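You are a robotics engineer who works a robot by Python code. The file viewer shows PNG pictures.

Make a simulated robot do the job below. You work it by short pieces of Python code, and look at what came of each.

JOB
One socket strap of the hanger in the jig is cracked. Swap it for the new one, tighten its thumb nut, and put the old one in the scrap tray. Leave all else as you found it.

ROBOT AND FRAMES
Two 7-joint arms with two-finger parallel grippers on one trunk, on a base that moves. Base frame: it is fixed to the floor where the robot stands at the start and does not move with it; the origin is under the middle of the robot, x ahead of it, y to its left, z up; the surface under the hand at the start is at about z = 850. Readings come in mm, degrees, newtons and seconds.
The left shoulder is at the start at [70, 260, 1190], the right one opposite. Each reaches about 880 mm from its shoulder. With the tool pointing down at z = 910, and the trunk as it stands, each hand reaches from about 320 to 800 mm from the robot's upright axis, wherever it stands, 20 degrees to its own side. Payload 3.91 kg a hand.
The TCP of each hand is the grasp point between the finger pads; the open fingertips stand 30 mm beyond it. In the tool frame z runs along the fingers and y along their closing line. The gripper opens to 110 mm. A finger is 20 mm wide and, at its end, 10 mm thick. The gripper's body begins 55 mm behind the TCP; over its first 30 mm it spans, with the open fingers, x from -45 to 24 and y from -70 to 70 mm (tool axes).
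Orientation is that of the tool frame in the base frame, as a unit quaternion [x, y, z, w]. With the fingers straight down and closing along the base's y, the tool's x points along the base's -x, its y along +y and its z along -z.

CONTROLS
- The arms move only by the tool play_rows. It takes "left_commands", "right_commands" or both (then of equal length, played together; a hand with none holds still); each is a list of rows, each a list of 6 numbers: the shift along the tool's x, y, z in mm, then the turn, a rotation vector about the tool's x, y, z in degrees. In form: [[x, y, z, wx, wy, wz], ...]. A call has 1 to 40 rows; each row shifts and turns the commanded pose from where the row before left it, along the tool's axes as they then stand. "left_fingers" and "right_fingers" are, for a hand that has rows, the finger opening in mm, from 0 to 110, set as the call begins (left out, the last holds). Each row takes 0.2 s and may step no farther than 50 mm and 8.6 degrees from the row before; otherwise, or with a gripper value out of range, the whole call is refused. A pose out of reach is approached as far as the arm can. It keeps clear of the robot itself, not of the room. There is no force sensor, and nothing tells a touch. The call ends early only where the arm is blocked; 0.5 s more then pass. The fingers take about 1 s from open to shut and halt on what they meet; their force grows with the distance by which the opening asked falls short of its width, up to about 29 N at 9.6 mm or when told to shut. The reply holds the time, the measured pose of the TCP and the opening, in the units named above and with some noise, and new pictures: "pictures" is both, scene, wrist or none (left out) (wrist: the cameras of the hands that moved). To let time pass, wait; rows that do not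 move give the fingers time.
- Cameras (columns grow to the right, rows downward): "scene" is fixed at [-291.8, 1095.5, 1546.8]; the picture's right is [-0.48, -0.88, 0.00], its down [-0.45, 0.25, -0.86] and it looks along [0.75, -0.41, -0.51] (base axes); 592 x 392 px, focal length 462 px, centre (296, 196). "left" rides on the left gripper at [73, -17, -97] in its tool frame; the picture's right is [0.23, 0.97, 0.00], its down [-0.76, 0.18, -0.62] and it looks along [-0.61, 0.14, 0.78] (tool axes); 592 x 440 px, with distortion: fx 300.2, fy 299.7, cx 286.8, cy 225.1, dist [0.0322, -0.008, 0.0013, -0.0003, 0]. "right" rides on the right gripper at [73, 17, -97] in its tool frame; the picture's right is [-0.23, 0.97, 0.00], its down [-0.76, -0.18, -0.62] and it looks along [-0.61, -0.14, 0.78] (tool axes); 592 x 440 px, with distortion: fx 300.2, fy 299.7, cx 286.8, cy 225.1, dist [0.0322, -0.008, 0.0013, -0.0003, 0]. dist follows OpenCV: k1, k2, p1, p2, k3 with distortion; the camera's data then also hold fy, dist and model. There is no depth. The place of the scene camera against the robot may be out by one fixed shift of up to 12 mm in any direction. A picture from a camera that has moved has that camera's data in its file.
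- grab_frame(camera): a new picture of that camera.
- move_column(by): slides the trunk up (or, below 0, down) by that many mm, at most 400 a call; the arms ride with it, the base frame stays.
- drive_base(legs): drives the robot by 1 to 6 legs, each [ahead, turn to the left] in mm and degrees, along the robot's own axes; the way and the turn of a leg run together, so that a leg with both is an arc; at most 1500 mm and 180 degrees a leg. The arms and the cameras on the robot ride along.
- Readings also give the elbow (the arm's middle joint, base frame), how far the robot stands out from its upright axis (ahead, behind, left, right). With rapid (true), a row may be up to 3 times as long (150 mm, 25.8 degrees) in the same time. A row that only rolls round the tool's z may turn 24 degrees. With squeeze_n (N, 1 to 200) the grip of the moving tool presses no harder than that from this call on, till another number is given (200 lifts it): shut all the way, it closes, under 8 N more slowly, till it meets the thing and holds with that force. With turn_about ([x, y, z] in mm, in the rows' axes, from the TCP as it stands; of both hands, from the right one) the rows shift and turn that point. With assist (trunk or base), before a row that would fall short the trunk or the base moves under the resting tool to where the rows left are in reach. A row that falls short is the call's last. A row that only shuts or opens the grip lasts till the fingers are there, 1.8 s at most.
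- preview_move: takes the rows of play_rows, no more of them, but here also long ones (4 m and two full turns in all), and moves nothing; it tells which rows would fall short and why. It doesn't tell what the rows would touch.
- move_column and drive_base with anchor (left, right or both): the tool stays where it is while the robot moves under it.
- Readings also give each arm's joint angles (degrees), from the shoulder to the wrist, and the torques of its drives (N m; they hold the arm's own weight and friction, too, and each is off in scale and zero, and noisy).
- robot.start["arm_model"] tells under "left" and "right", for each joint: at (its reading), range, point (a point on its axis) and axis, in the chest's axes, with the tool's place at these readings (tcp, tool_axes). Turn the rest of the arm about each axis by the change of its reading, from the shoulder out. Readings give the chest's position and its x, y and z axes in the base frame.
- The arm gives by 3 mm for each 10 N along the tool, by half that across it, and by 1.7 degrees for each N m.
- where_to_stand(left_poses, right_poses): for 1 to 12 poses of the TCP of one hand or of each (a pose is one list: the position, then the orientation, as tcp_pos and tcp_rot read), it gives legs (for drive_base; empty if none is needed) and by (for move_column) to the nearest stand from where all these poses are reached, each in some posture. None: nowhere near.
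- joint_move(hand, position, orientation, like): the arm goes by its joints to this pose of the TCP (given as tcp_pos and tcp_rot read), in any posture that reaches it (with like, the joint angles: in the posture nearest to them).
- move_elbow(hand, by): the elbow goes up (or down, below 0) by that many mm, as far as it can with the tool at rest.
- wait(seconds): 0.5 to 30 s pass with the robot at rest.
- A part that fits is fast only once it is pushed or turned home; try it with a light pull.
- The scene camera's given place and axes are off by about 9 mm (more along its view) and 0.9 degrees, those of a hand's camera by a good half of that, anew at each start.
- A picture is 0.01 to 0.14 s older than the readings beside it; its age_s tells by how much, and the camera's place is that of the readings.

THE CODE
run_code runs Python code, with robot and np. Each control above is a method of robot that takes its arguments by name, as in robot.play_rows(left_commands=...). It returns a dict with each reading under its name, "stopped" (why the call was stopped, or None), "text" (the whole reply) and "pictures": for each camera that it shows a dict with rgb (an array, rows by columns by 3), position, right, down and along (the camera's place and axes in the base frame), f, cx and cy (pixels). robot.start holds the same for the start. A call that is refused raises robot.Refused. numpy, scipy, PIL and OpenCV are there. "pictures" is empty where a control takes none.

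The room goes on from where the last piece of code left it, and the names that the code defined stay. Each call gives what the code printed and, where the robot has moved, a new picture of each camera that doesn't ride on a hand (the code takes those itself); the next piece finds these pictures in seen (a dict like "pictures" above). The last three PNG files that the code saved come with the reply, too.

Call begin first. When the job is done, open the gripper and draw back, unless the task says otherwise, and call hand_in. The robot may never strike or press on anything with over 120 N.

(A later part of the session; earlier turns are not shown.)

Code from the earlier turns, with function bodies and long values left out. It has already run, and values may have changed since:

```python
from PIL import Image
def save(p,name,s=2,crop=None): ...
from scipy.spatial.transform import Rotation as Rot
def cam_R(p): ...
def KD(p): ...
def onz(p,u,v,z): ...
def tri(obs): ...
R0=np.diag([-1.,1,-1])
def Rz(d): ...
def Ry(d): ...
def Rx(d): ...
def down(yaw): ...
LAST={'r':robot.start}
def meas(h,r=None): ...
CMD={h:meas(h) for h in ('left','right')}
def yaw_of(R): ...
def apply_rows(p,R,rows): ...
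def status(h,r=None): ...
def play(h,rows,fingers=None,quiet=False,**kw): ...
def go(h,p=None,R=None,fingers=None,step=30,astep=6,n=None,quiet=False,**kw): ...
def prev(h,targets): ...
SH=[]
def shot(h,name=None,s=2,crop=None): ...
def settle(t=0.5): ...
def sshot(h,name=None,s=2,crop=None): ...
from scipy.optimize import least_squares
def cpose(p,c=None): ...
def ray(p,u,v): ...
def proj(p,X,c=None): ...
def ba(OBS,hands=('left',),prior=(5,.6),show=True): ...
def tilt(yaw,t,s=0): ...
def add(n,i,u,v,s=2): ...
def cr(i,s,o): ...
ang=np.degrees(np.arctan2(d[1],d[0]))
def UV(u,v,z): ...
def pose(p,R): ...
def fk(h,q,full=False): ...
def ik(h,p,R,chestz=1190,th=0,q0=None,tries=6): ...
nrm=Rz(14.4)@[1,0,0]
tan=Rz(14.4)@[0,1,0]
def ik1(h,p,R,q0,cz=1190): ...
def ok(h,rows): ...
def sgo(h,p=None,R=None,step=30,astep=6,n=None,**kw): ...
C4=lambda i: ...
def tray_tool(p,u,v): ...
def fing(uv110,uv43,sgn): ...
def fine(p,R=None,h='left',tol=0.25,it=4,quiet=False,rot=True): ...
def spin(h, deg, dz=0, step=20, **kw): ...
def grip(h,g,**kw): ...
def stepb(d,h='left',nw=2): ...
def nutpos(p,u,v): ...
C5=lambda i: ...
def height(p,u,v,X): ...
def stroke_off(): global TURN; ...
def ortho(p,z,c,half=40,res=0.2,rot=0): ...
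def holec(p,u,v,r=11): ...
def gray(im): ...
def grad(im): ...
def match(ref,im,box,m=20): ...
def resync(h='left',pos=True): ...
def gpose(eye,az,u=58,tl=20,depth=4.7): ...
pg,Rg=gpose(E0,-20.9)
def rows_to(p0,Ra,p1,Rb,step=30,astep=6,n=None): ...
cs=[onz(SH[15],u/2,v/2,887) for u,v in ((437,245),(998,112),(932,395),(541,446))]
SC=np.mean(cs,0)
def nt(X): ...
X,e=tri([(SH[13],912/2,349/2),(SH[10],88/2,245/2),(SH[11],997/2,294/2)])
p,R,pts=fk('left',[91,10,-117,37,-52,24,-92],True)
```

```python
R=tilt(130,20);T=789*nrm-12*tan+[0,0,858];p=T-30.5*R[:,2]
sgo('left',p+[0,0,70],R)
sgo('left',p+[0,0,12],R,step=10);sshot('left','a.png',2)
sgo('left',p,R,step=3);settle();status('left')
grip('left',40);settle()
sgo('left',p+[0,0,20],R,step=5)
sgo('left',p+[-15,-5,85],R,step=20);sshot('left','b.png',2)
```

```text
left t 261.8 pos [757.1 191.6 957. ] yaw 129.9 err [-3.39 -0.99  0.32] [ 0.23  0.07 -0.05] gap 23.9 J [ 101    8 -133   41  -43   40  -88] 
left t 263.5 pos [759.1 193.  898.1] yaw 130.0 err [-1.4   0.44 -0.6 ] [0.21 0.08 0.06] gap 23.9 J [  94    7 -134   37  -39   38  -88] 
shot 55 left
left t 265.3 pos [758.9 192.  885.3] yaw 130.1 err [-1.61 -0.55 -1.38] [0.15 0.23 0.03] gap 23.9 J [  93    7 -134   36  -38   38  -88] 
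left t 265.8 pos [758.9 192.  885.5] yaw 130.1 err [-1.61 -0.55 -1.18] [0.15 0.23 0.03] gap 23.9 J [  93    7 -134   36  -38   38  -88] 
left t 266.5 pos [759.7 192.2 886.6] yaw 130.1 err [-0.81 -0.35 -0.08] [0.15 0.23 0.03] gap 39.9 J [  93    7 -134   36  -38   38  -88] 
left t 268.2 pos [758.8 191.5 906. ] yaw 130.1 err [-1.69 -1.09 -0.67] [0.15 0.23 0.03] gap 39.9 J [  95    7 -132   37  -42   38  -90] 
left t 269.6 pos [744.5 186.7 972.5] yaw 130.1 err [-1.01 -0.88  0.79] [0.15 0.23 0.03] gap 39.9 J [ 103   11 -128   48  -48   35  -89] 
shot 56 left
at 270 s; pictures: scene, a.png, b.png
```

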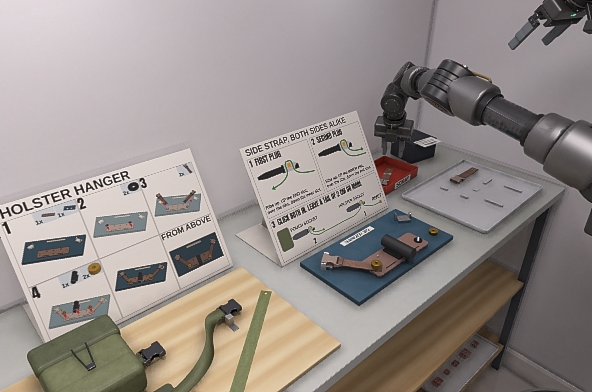

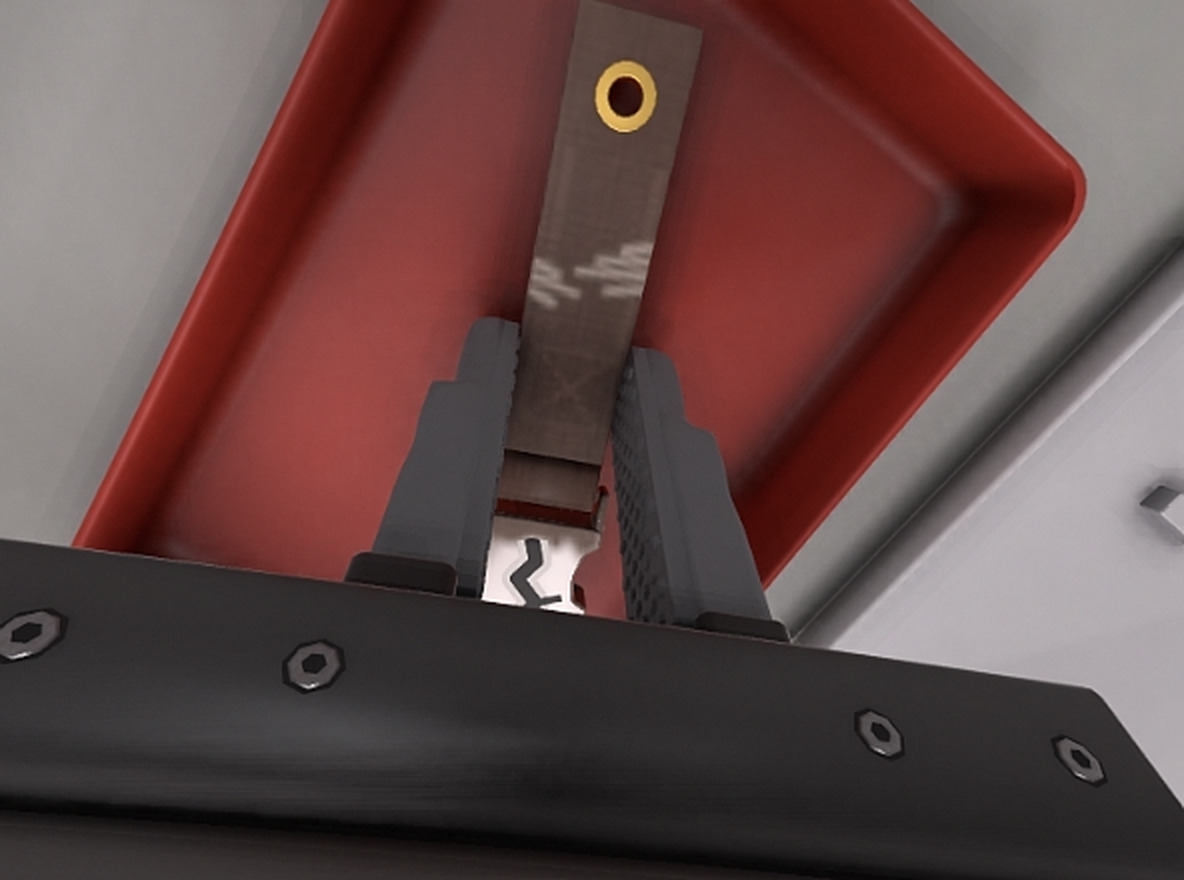

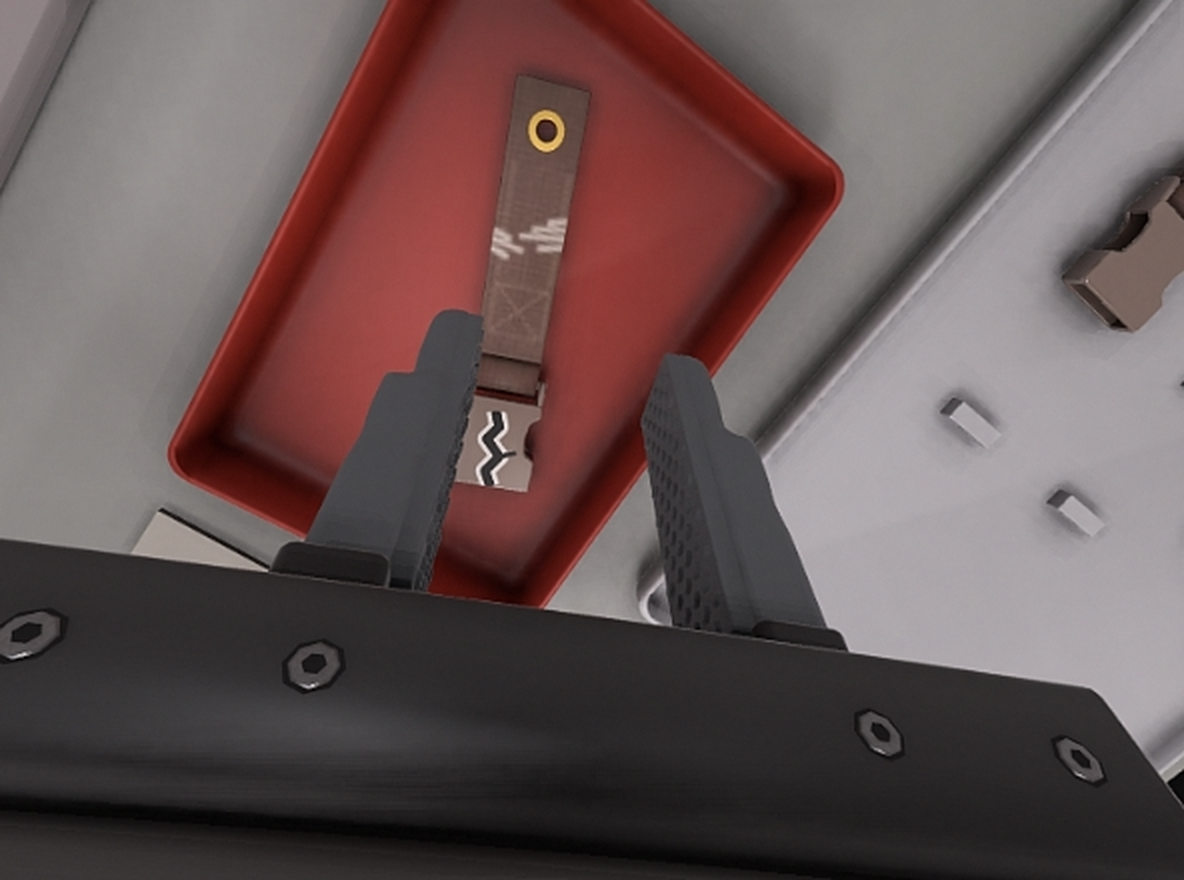

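```python
CMD['left']=(CMD['left'][0]+[-1.0,-0.3,0],CMD['left'][1])
E1=np.array([661.5,-106.9,864.4]);az1=104.9
pn,Rn=gpose(E1,az1);print(pn)
sgo('left',[670,80,985],tilt(110,20))
sgo('left',pn+[0,0,90],Rn)
sgo('left',pn+[0,0,45],Rn,step=15,fingers=44);sshot('left','a.png',2)
sgo('left',pn+[0,0,18],Rn,step=10);sshot('left','b.png',2)
Image.fromarray(ortho(SH[-1],E1[2],E1+Rz(az1)@[55,0,0],85,0.17,az1)).save('c.png')
```

```text
[643.9  -40.77 888.36]
left t 271.7 pos [669.4  79.7 986.6] yaw 109.8 err [-0.64 -0.33  1.56] [ 0.08 -0.04 -0.15] gap 39.9 J [ 106   10 -119   67  -50   28  -94] 
left t 273.2 pos [644.  -39.8 978.3] yaw 104.8 err [ 0.1   0.97 -0.07] [ 0.36  0.11 -0.06] gap 39.9 J [ 104   -4 -117   60  -50   28  -91] 
left t 274.5 pos [643.9 -40.  933.9] yaw 104.9 err [0.   0.77 0.55] [ 0.27  0.17 -0.07] gap 44.1 J [ 100   -4 -118   59  -48   25  -92] 
shot 57 left
left t 276.0 pos [643.6 -40.5 906.2] yaw 104.9 err [-0.31  0.31 -0.14] [ 0.27  0.17 -0.07] gap 44.1 J [  97   -5 -119   58  -47   24  -92] 
shot 58 left
at 277 s; pictures: scene, a.png, b.png, c.png
```

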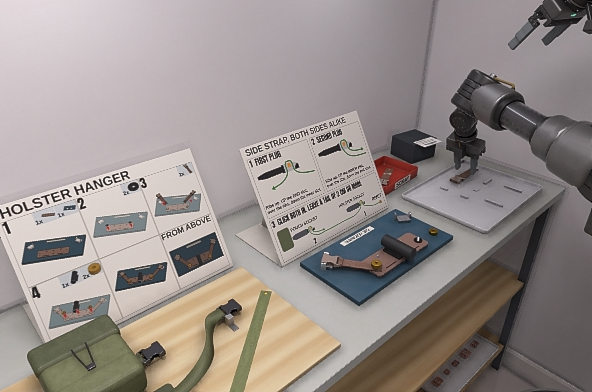

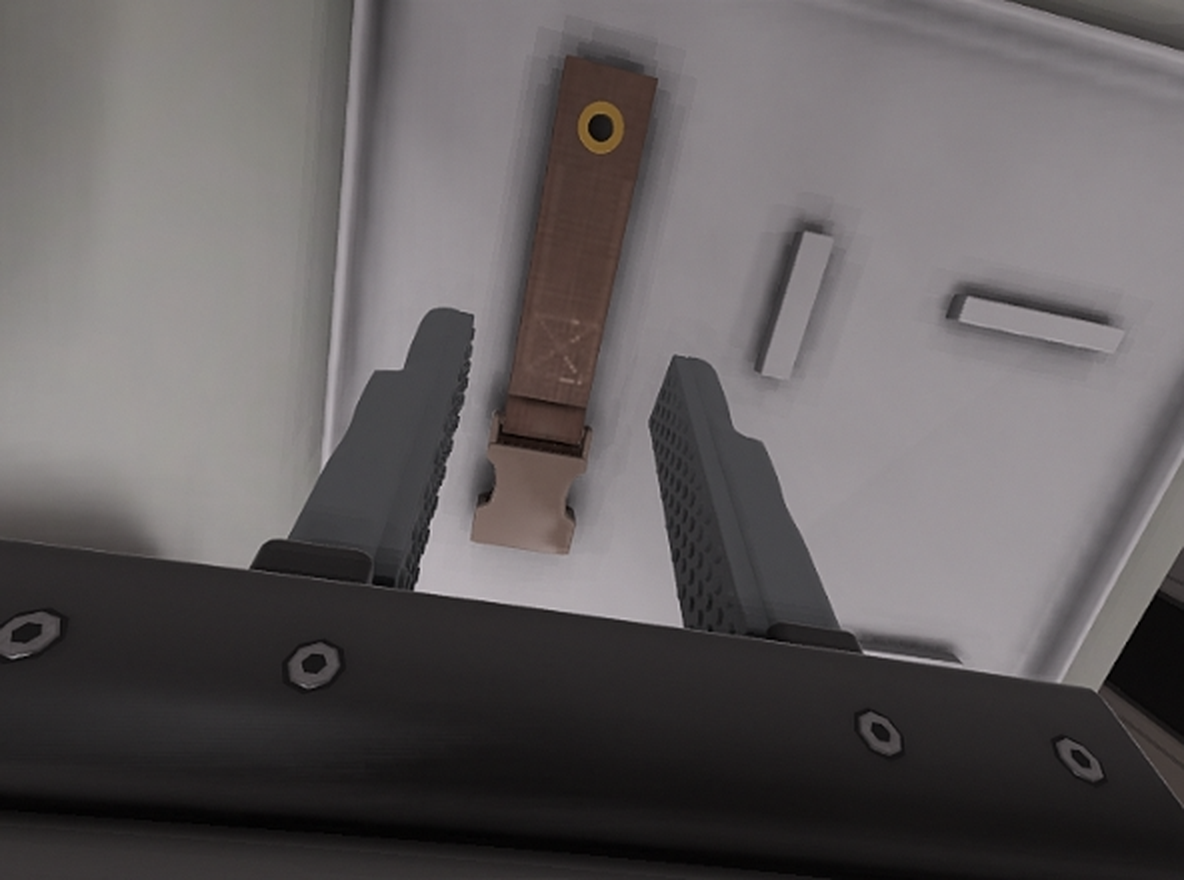

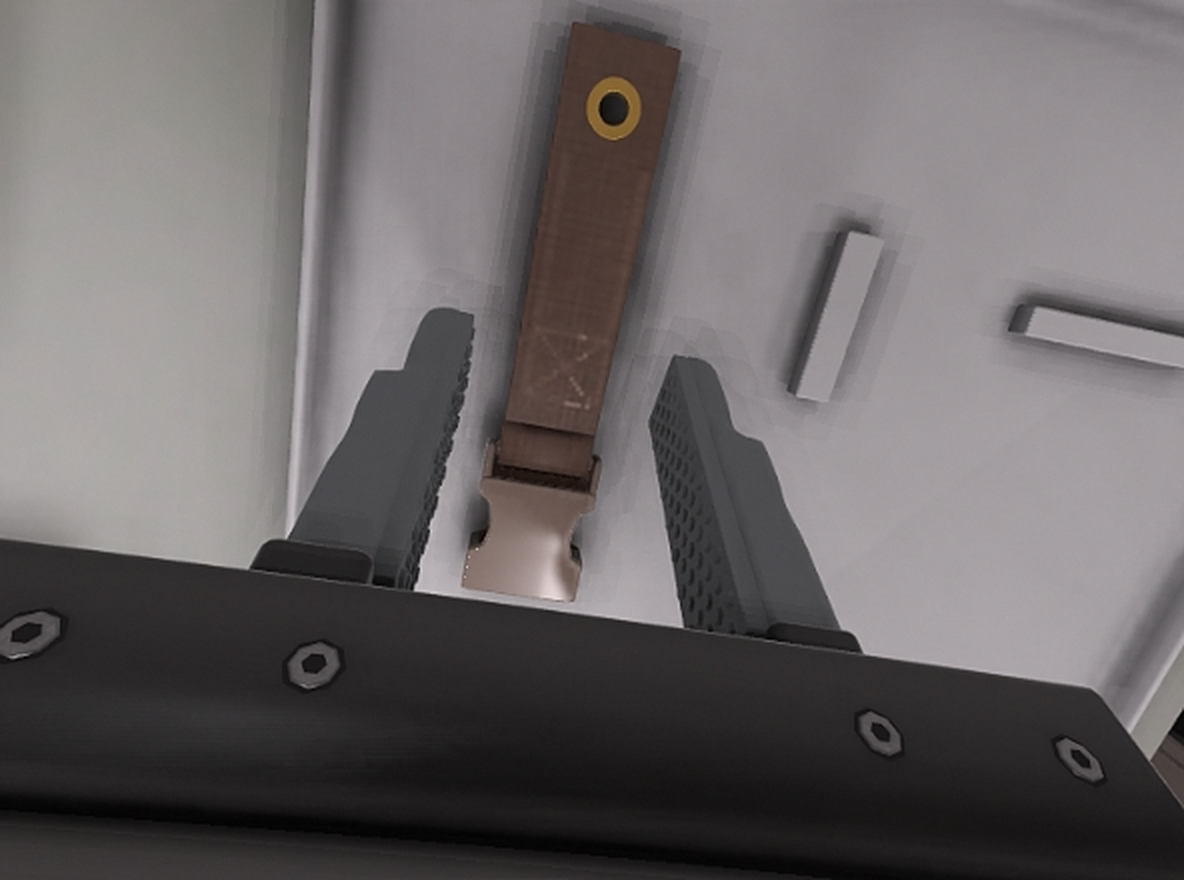

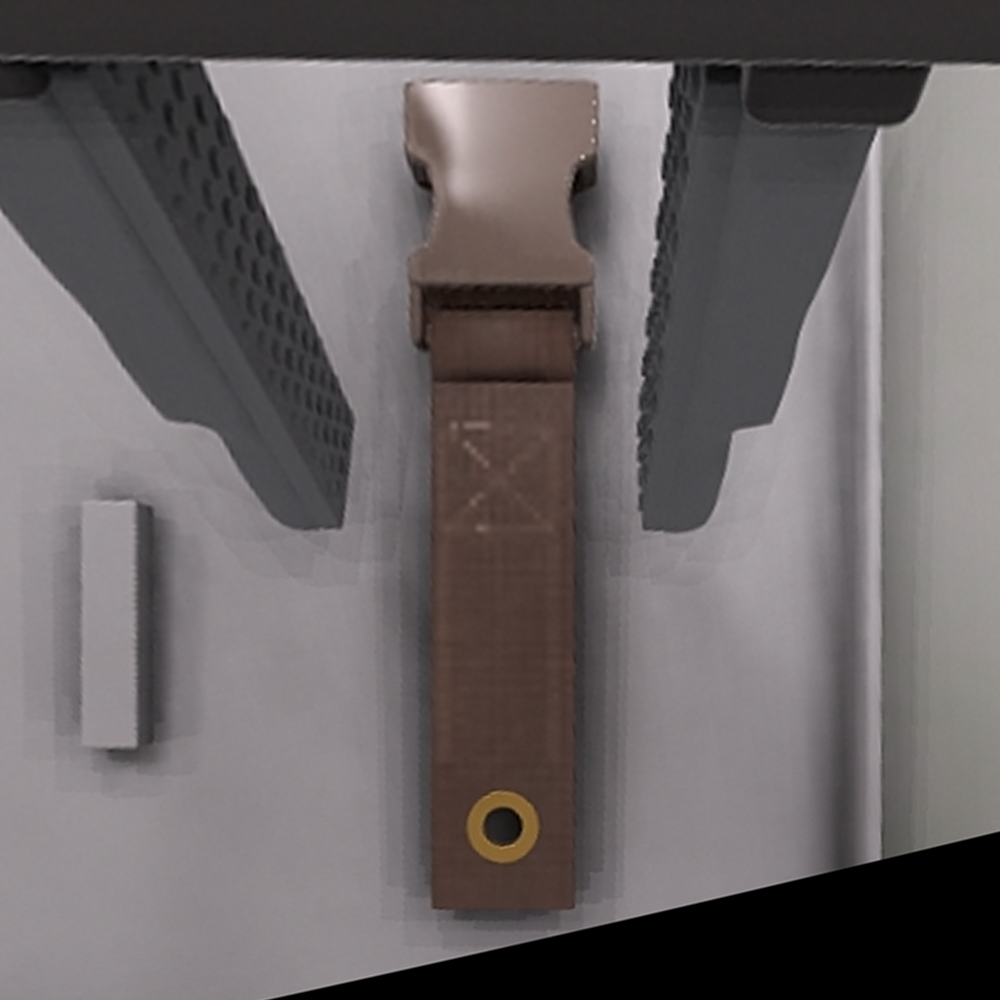

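```python
MODEL=np.array([[0,0,0],[-13.4,-12.3,0],[-13.4,12.3,0],[76,-12.3,0],[76,12.3,0]],float)
def pnp_tool(p,uvs,model=MODEL,full=False):
    tp,tR=p['tcp'];Rs0=Ry(20).T@R0.T  # strap axes in tool frame
    def f(x):
        Rs=Rs0@Rot.from_rotvec(np.radians(x[3:])).as_matrix()
        X=(x[:3]+model@Rs.T)@tR.T+tp
        return np.concatenate([(proj(p,X)-uvs).ravel()/.4,x[3:5]/(3 if full else .3)])
    s=least_squares(f,[66,0,6,0,0,0])
    e=s.x[:3];tip=Rs0.T@(np.array([0,0,30.5])-e)
    print('eye in tool',e,'rot',s.x[3:],'tip in strap frame',tip,'res',np.abs(s.fun[:-2]).max()*.4)
    return s.x
pnp_tool(SH[48],np.array([(617,112),(577,27),(685,54),(509,424),(598,440)])/2)
pnp_tool(SH[58],np.array([(613,108),(572,22),(681,50),(506,419),(595,432)])/2)
pnp_tool(SH[47],np.array([(606,136),(570,67),(661,88),(514,405),(592,417)])/2)
pnp_tool(SH[57],np.array([(601,127),(567,56),(657,78),(510,393),(587,405)])/2)
pnp_tool(SH[49],np.array([(625,96),(703,29),(505,450),(600,465)])/2,MODEL[[0,2,3,4]])
save(SH[58],'a.png',6,(380,100,592,210))
print(tri([(SH[58],849/2,232/2),(SH[17],392/2,238/2),(SH[18],542/2,376/2),(SH[57],807/2,231/2)]))
```

```text
eye in tool [48.99  0.29 62.37] rot [0.03 0.1  0.24] tip in strap frame [56.94 -0.29 13.19] res 0.8539025035856866
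eye in tool [49.48 -1.12 65.73] rot [-0.08  0.23  0.29] tip in strap frame [58.54  1.12 16.18] res 0.8413016647615166
eye in tool [38.95  0.31 88.92] rot [-0.03  0.01  0.6 ] tip in strap frame [56.59 -0.31 41.57] res 0.6420341343377629
eye in tool [40.97  0.54 89.68] rot [-0.04  0.1   0.18] tip in strap frame [58.74 -0.54 41.6 ] res 0.8252364945779505
eye in tool [54.76 -1.16 45.64] rot [-0.03  0.45  0.45] tip in strap frame [56.63  1.16 -4.51] res 2.1944553641122866
(array([ 596.07, -110.51,  861.13]), [0.93, 0.4, 0.63, 1.37])
at 277 s; pictures: a.png
```

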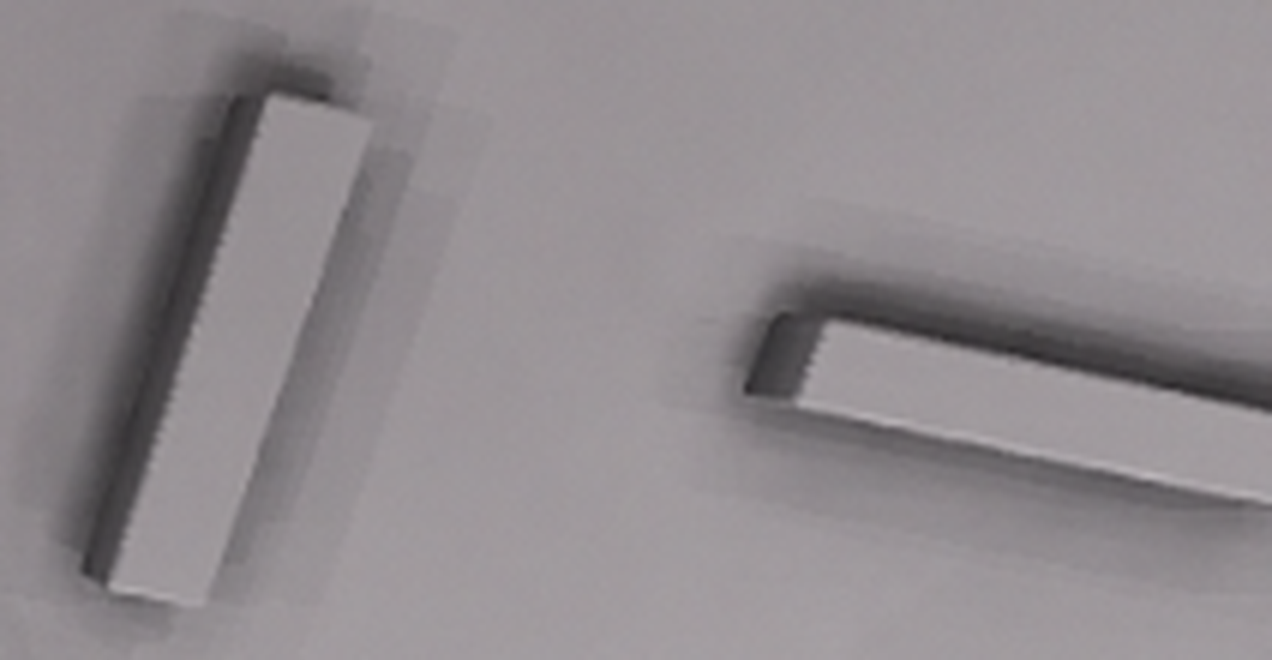

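```python
c6=cr(58,6,(380,100))
X=onz(*c6(797,403),860.5);print('floor',height(*c6(745,392),X))
X=onz(*c6(108,587),860.5);print('floor',height(*c6(82,572),X))
pn2=pn+Rz(az1)@[-1.2,-0.5,-0.7]
sgo('left',pn2+[0,0,5],Rn,step=4)
sgo('left',pn2,Rn,step=2);sshot('left','a.png',2)
grip('left',0,squeeze_n=25);settle();status('left')
shot('left','b.png',2)
sgo('left',pn2+[0,0,25],Rn,step=4);sshot('left','c.png',2)
```

```text
floor [ 538.21 -111.1   854.34]
floor [585.48 -69.96 854.7 ]
left t 277.8 pos [644.1 -42.4 894.5] yaw 104.9 err [-0.58 -0.63  1.8 ] [ 0.18  0.24 -0.09] gap 44.1 J [  96   -5 -120   56  -46   24  -93] 
left t 278.8 pos [644.4 -41.  888.2] yaw 104.9 err [-0.28  0.78  0.5 ] [ 0.34  0.26 -0.09] gap 44.1 J [  95   -5 -120   56  -46   24  -93] 
shot 59 left
left t 280.7 pos [643.2 -41.9 889.1] yaw 104.9 err [-1.48 -0.12  1.4 ] [0.19 0.1  0.03] gap 24.1 J [  95   -5 -120   56  -46   23  -93] 
left t 281.2 pos [643.5 -41.5 889.1] yaw 104.9 err [-1.18  0.28  1.4 ] [0.19 0.1  0.03] gap 24.1 J [  95   -5 -120   56  -46   24  -93] 
shot 60 left
left t 283.0 pos [644.7 -42.6 913.2] yaw 104.9 err [-0.   -0.74  0.57] [0.19 0.1  0.03] gap 24.1 J [  98   -5 -119   58  -47   24  -92] 
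shot 61 left
at 283 s; pictures: scene, a.png, b.png, c.png
```

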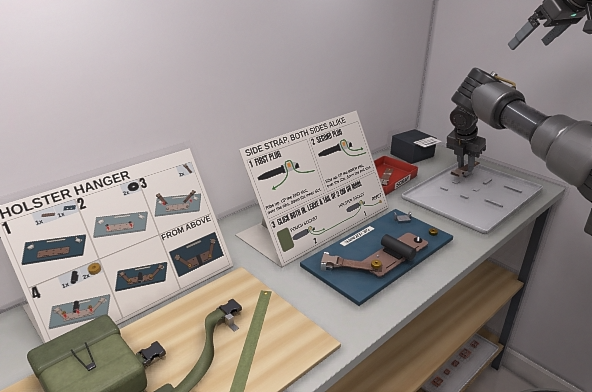

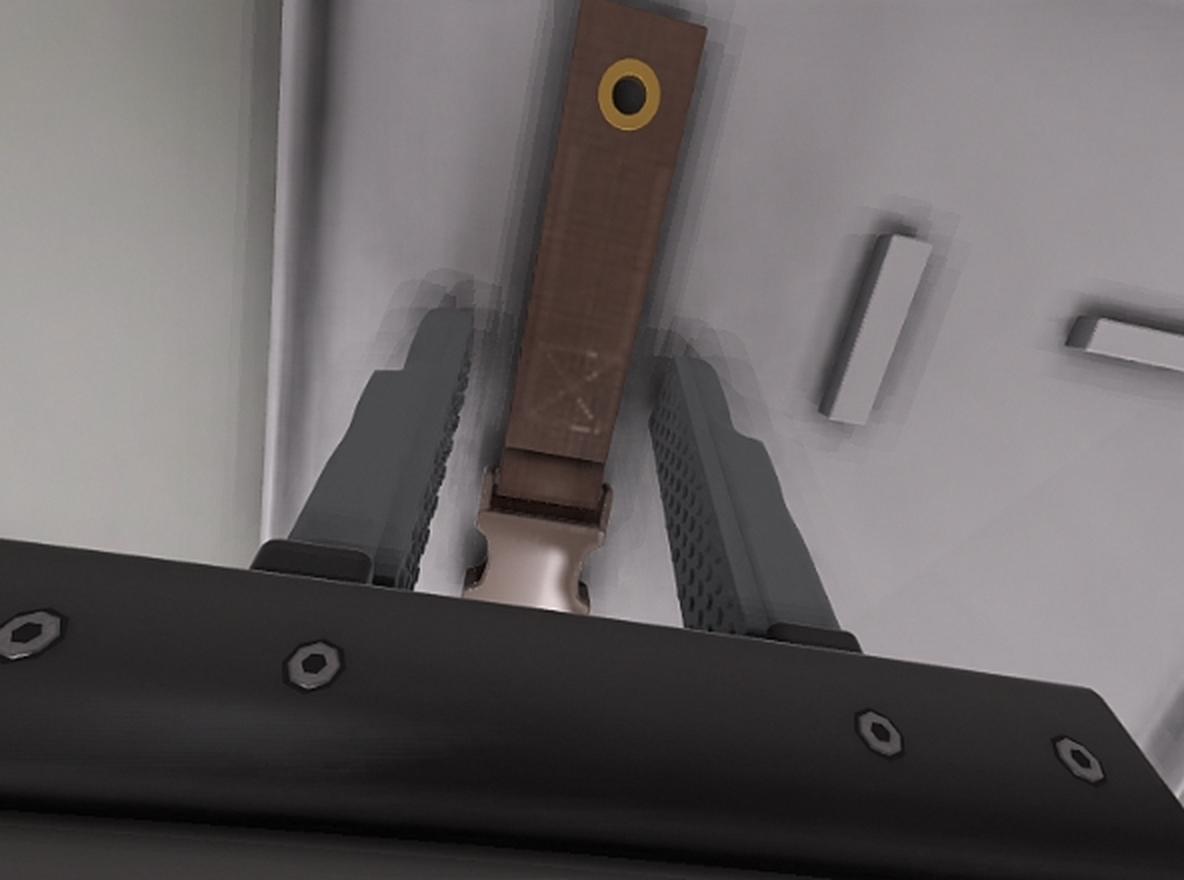

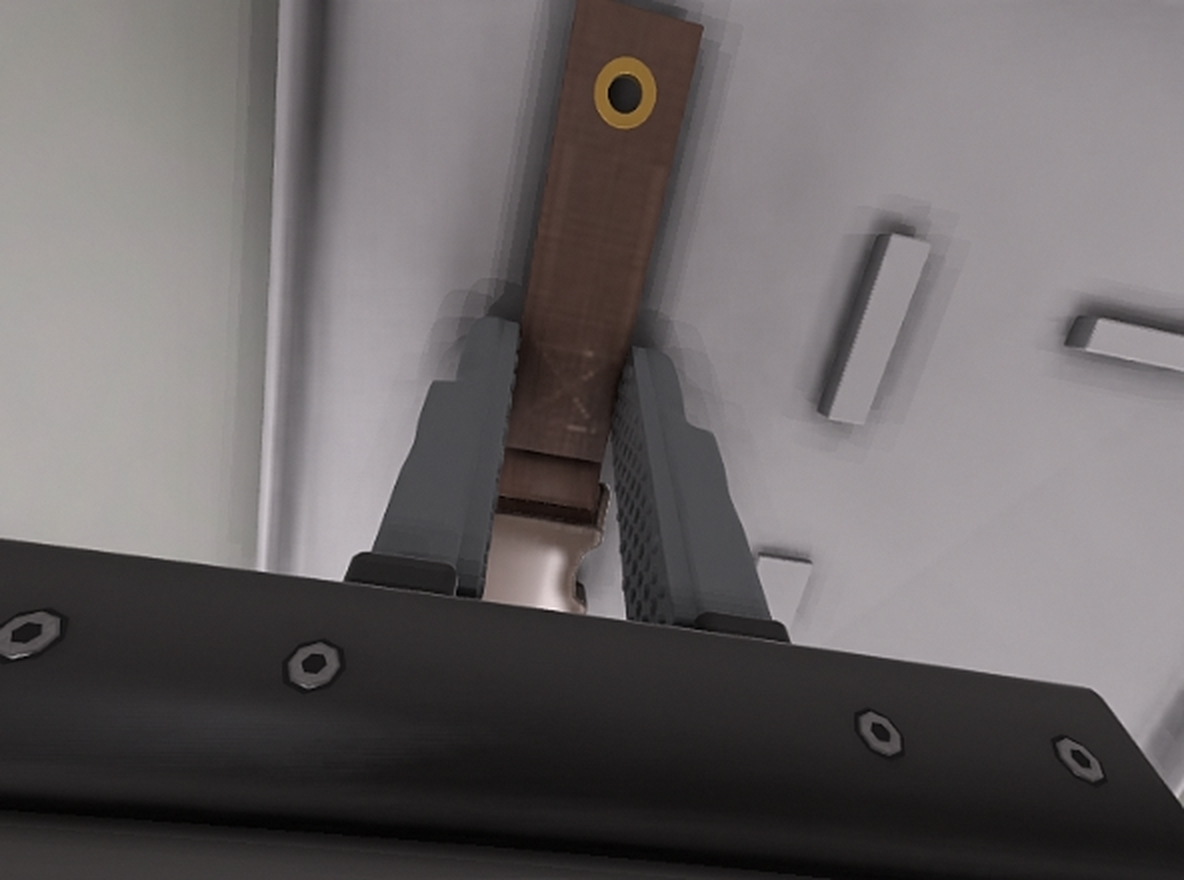

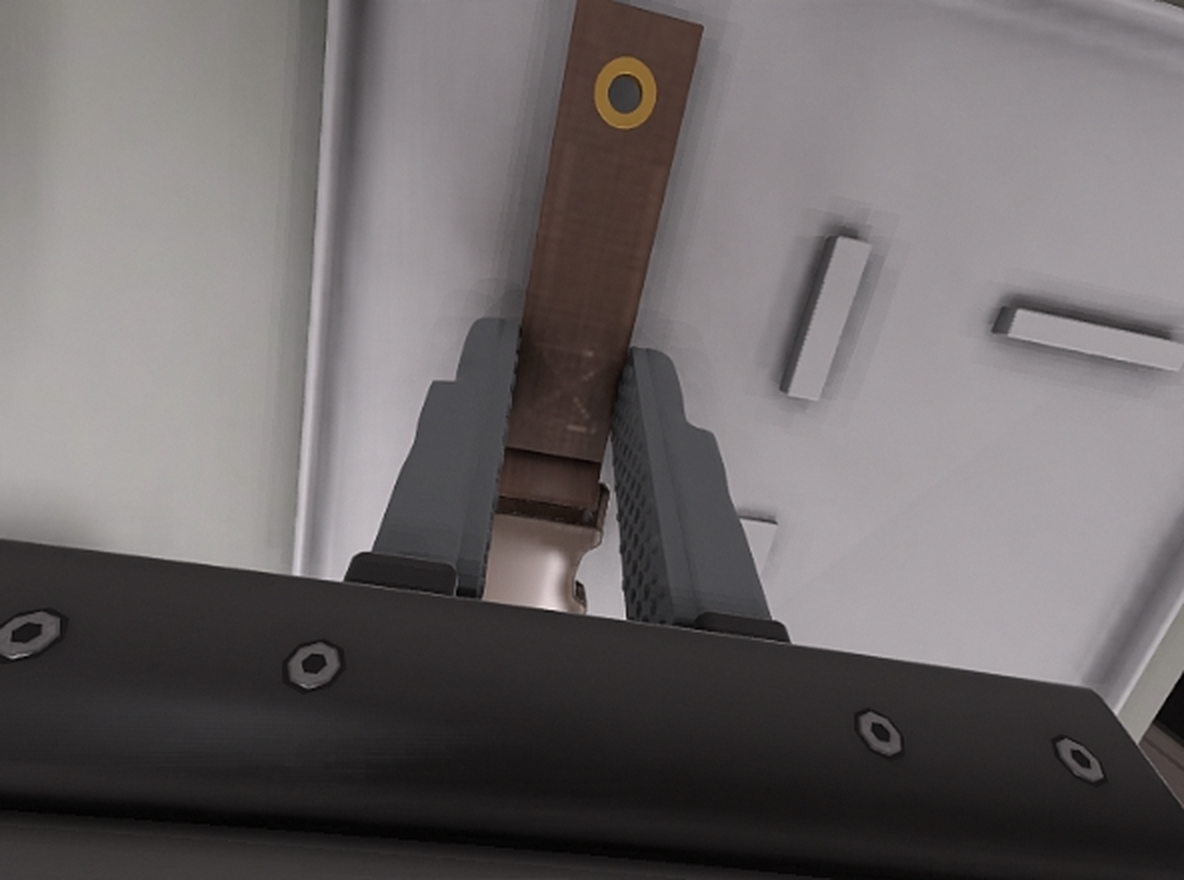

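```python
sgo('left',pn2+[0,0,90],Rn,step=20)
sgo('left',[590,120,1000],tilt(130,15))
sgo('left',[530,230,1000],tilt(-140,0),astep=7)
sgo('left',[510,260,1000],tilt(-60,5),astep=7)
sgo('left',pg+[0,0,60],Rg)
sgo('left',pg+[0,0,25],Rg,step=10);sshot('left','a.png',2)
save(SH[-1],'b.png',5,(220,0,460,160))
```

```text
left t 284.7 pos [643.  -41.1 979.1] yaw 104.9 err [-1.7   0.73  1.46] [0.19 0.1  0.03] gap 24.1 J [ 104   -4 -117   60  -51   28  -91] 
left t 286.4 pos [ 590.9  120.7 1000.6] yaw 130.2 err [0.86 0.68 0.57] [-0.19  0.13  0.1 ] gap 24.1 J [ 110   21 -112   94  -60   12  -64] 
left t 289.5 pos [ 528.5  230.9 1001.4] yaw -140.0 err [-1.53  0.92  1.38] [ 0.04 -0.1  -0.02] gap 24.1 J [ 115   28 -116  103  -72   18   22] 
left t 292.4 pos [ 510.5  260.5 1000.1] yaw -60.0 err [0.47 0.49 0.06] [-0.17  0.13  0.05] gap 24.1 J [ 118   29 -121  106  -73   20  102] 
left t 294.5 pos [472.6 339.4 967.8] yaw -21.2 err [0.39 0.71 1.79] [ 0.06  0.26 -0.27] gap 24.1 J [ 116   32 -131  100  -77   30  127] 
left t 295.8 pos [472.8 339.4 932.2] yaw -21.2 err [0.57 0.72 1.21] [-0.05  0.28 -0.25] gap 24.1 J [ 112   32 -133   99  -73   28  128] 
shot 62 left
at 296 s; pictures: scene, a.png, b.png
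```

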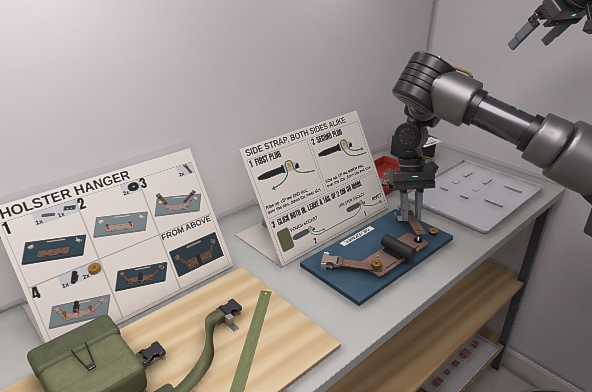

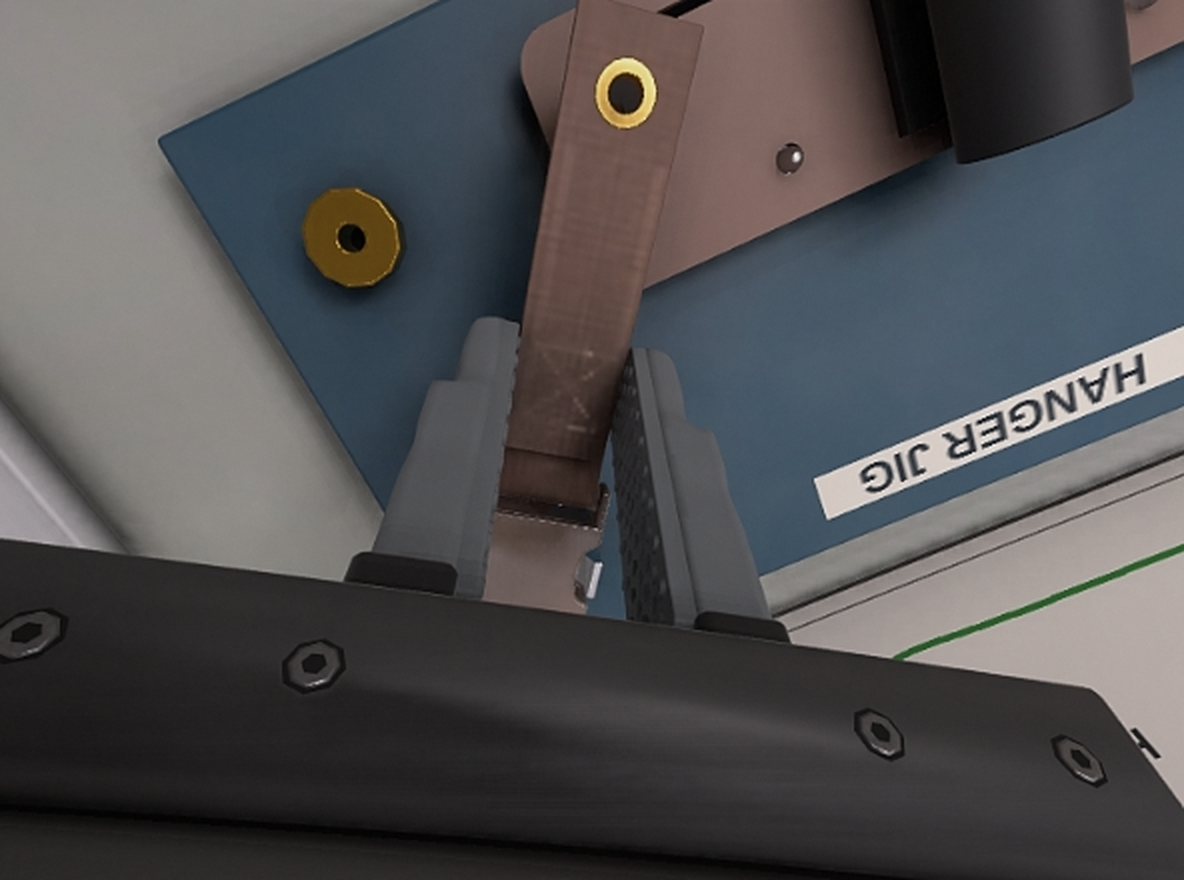

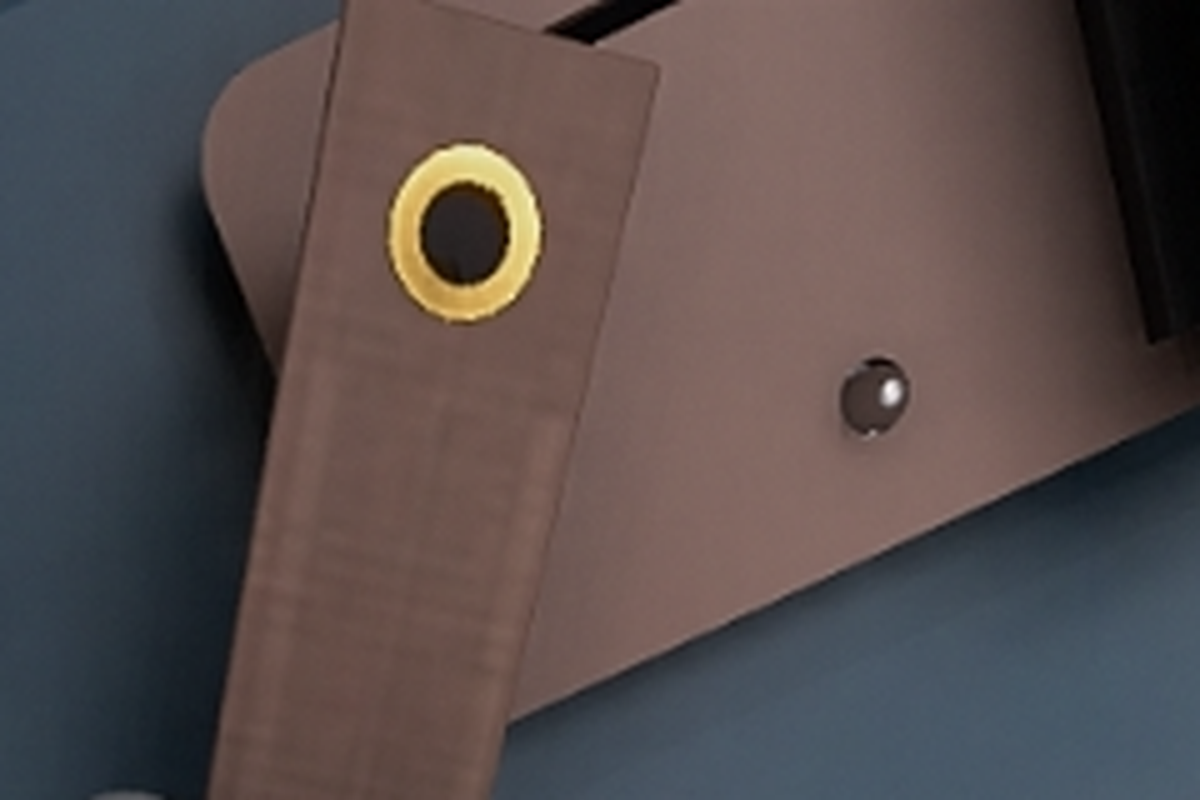

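```python
FE=[((93,122),865.2),((321,236),875.),((840,144),876.5),((854,511),865.5),((869,557),865.5),((960,510),865.5),((1130,425),865.5)]
FX=[onz(SH[49],u/2,v/2,z) for (u,v),z in FE]
def withpose(p,ref,d,rv=(0,0,0)):
    q=dict(p);M=Rot.from_rotvec(np.radians(rv)).as_matrix()
    q['position']=ref['tcp'][0]+M@(np.array(ref['position'])-ref['tcp'][0])+d
    for k in('right','down','along'): q[k]=M@np.array(ref[k])
    return q
def locate(p,ref=None,FX=FX,d0=None,verbose=False):
    ref=ref or SH[49]
    x=np.concatenate([p['tcp'][0]-ref['tcp'][0] if d0 is None else d0,[0,0,0]])
    for it in range(2):
        q=withpose(p,ref,x[:3],x[3:]);obs=[]
        for X in FX:
            A=np.log(gray(ortho(ref,X[2],X,12,0.15))+10);B=np.log(gray(ortho(q,X[2],X,12,0.15))+10)
            dx,dy,mx=match(A,B,(40,40,120,120),35)
            if verbose: print(dx,dy,round(mx,2),end=' | ')
            if mx>0.7: obs.append((X,proj(q,X+[-dy*.15,-dx*.15,0])[0]))
        s=least_squares(lambda x:np.concatenate([(proj(withpose(p,ref,x[:3],x[3:]),X)[0]-uv)/.3 for X,uv in obs]+[x[3:]/.25]),x,loss='soft_l1');x=s.x
    print('shot',p['id'],'offset uvz',Rz(-ang)@x[:3],'rot',x[3:],'n',len(obs),'res %.2f'%(np.abs(s.fun[:-3]).max()*.3))
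    return x
def eyeoff(p):
    x=locate(p);M=Rot.from_rotvec(np.radians(x[3:])).as_matrix();e=Rz(ang)@[-67,0,-24]
    print('   eye offset',Rz(-ang)@(x[:3]+M@e-e));return x[:3]+M@e-e
for i in (50,51,52,48,62): eyeoff(SH[i])
```

```text
shot 50 offset uvz [-0.13 -0.1   4.11] rot [ 0.03  0.   -0.02] n 7 res 0.01
   eye offset [-0.13 -0.06  4.13]
shot 51 offset uvz [-0.88  0.61  7.89] rot [ 0.03  0.02 -0.03] n 7 res 0.02
   eye offset [-0.89  0.65  7.92]
shot 52 offset uvz [-0.89  0.14 13.  ] rot [0.01 0.02 0.01] n 7 res 0.01
   eye offset [-0.9   0.13 13.03]
shot 48 offset uvz [ 0.56 -0.19 17.62] rot [ 0.04 -0.02 -0.01] n 7 res 0.17
   eye offset [ 0.56 -0.16 17.62]
shot 62 offset uvz [ 0.22  0.52 24.67] rot [-0.03  0.06 -0.1 ] n 7 res 0.21
   eye offset [ 0.2   0.61 24.73]
at 296 s; pictures: none, as the robot has not moved
```

```python
def vpose(i): 
    x=locate(SH[i]);return withpose(SH[i],SH[49],x[:3],x[3:])
posts=[onz(vpose(51),220+458/5,250/5,888.4),onz(SH[49],632/2,85/2,888.4),onz(vpose(50),630/2,93/2,888.4),onz(vpose(48),622/2,104/2,888.4)]
print(posts)
eyeN=onz(SH[49],220+465/5,233/5,882.3);print(eyeN)
POST=np.mean(posts,0);WANT=(POST-eyeN)*[1,1,0];print('want',Rz(-ang)@WANT)
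def servo(zoff,name=None):
    p=sshot('left',name,5,(220,0,460,160));e=eyeoff(p)
    d=WANT+[0,0,zoff]-e;print('   need',Rz(-ang)@d);return d
d=WANT+[0,0,14]-eyeoff(SH[62])
sgo('left',CMD['left'][0]+d,step=4)
d=servo(14,'a.png')
```

```text
shot 51 offset uvz [-0.88  0.61  7.89] rot [ 0.03  0.02 -0.03] n 7 res 0.02
shot 50 offset uvz [-0.13 -0.1   4.11] rot [ 0.03  0.   -0.02] n 7 res 0.01
shot 48 offset uvz [ 0.56 -0.19 17.62] rot [ 0.04 -0.02 -0.01] n 7 res 0.17
[array([408.53, 363.06, 888.4 ]), array([408.4, 362.7, 888.4]), array([408.71, 362.92, 888.4 ]), array([408.55, 363.15, 888.4 ])]
[408.39 362.52 882.3 ]
want [-0.02  0.47  0.  ]
shot 62 offset uvz [ 0.22  0.52 24.67] rot [-0.03  0.06 -0.1 ] n 7 res 0.21
   eye offset [ 0.2   0.61 24.73]
left t 297.4 pos [471.1 338.1 920.6] yaw -21.4 err [-0.91 -0.56  0.39] [-0.07  0.3  -0.39] gap 24.1 J [ 111   32 -133   99  -73   26  128] 
shot 63 left
shot 63 offset uvz [ 0.26  0.21 14.21] rot [-0.09  0.07 -0.1 ] n 7 res 0.03
   eye offset [ 0.24  0.29 14.25]
   need [-0.26  0.18 -0.25]
at 298 s; pictures: scene, a.png
```

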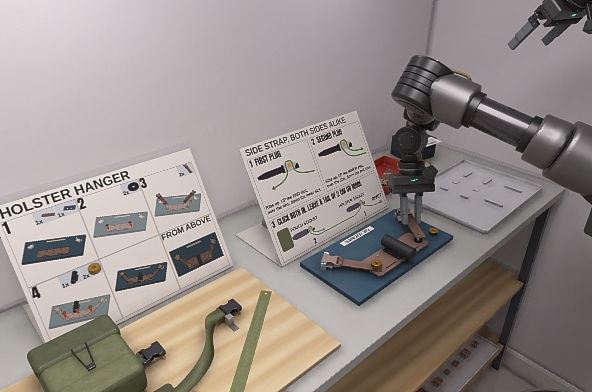

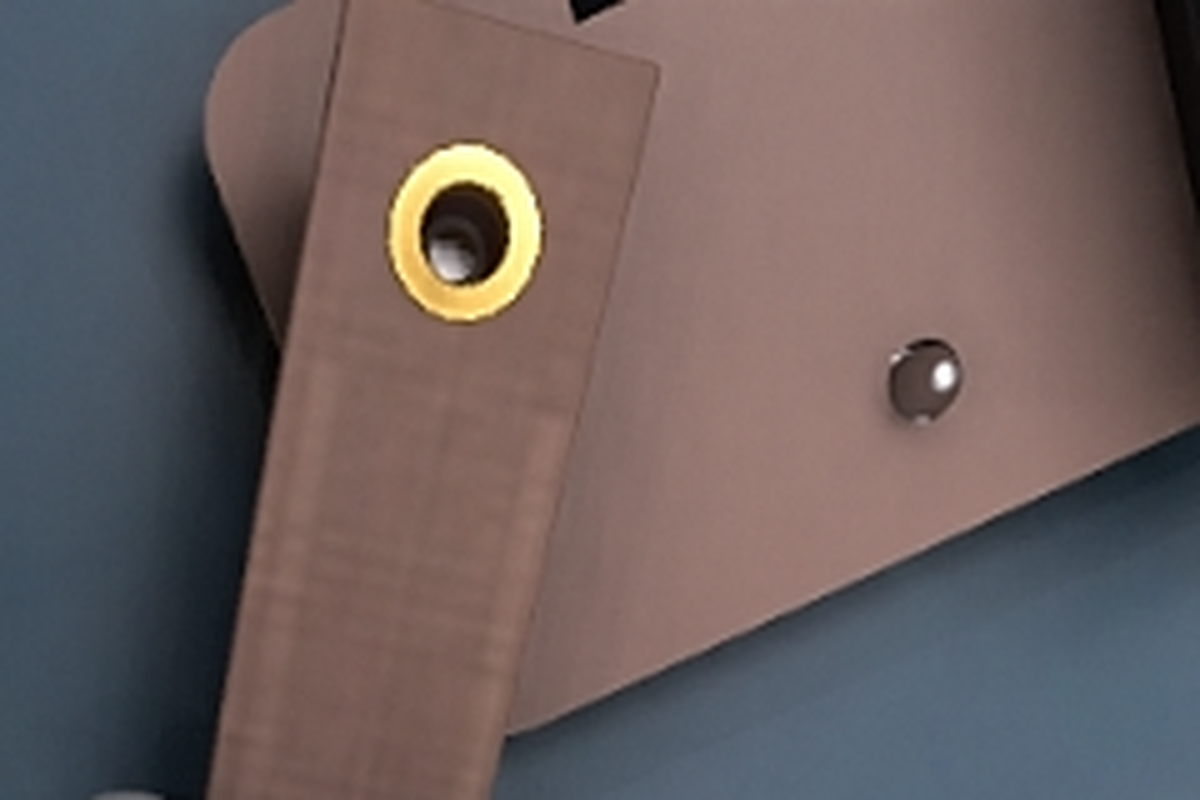

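```python
sgo('left',CMD['left'][0]+d+[0,0,-6],step=2)
d=servo(8,'a.png')
assert np.abs(d[:2]).max()<1.0
sgo('left',CMD['left'][0]+d*[.5,.5,1]+[0,0,-4.5],step=1.5)
d=servo(3.5,'b.png');save(SH[-1],'c.png',2)
```

```text
left t 299.0 pos [472.  339.1 913.8] yaw -21.2 err [ 0.17  0.16 -0.12] [-0.05  0.28 -0.25] gap 24.1 J [ 110   31 -133   98  -72   26  128] 
shot 64 left
shot 64 offset uvz [0.53 0.86 7.66] rot [-0.1   0.04 -0.1 ] n 7 res 0.03
   eye offset [0.53 0.93 7.67]
   need [-0.54 -0.47  0.33]
left t 300.4 pos [471.3 339.1 908.3] yaw -21.1 err [-0.24  0.26 -1.45] [-0.05  0.16 -0.15] gap 24.1 J [ 110   32 -133   98  -72   25  128] 
shot 65 left
shot 65 offset uvz [-0.54  0.16  2.66] rot [-0.11 -0.   -0.11] n 7 res 0.11
   eye offset [-0.52  0.25  2.61]
   need [0.5  0.22 0.89]
at 301 s; pictures: scene, a.png, b.png, c.png
```

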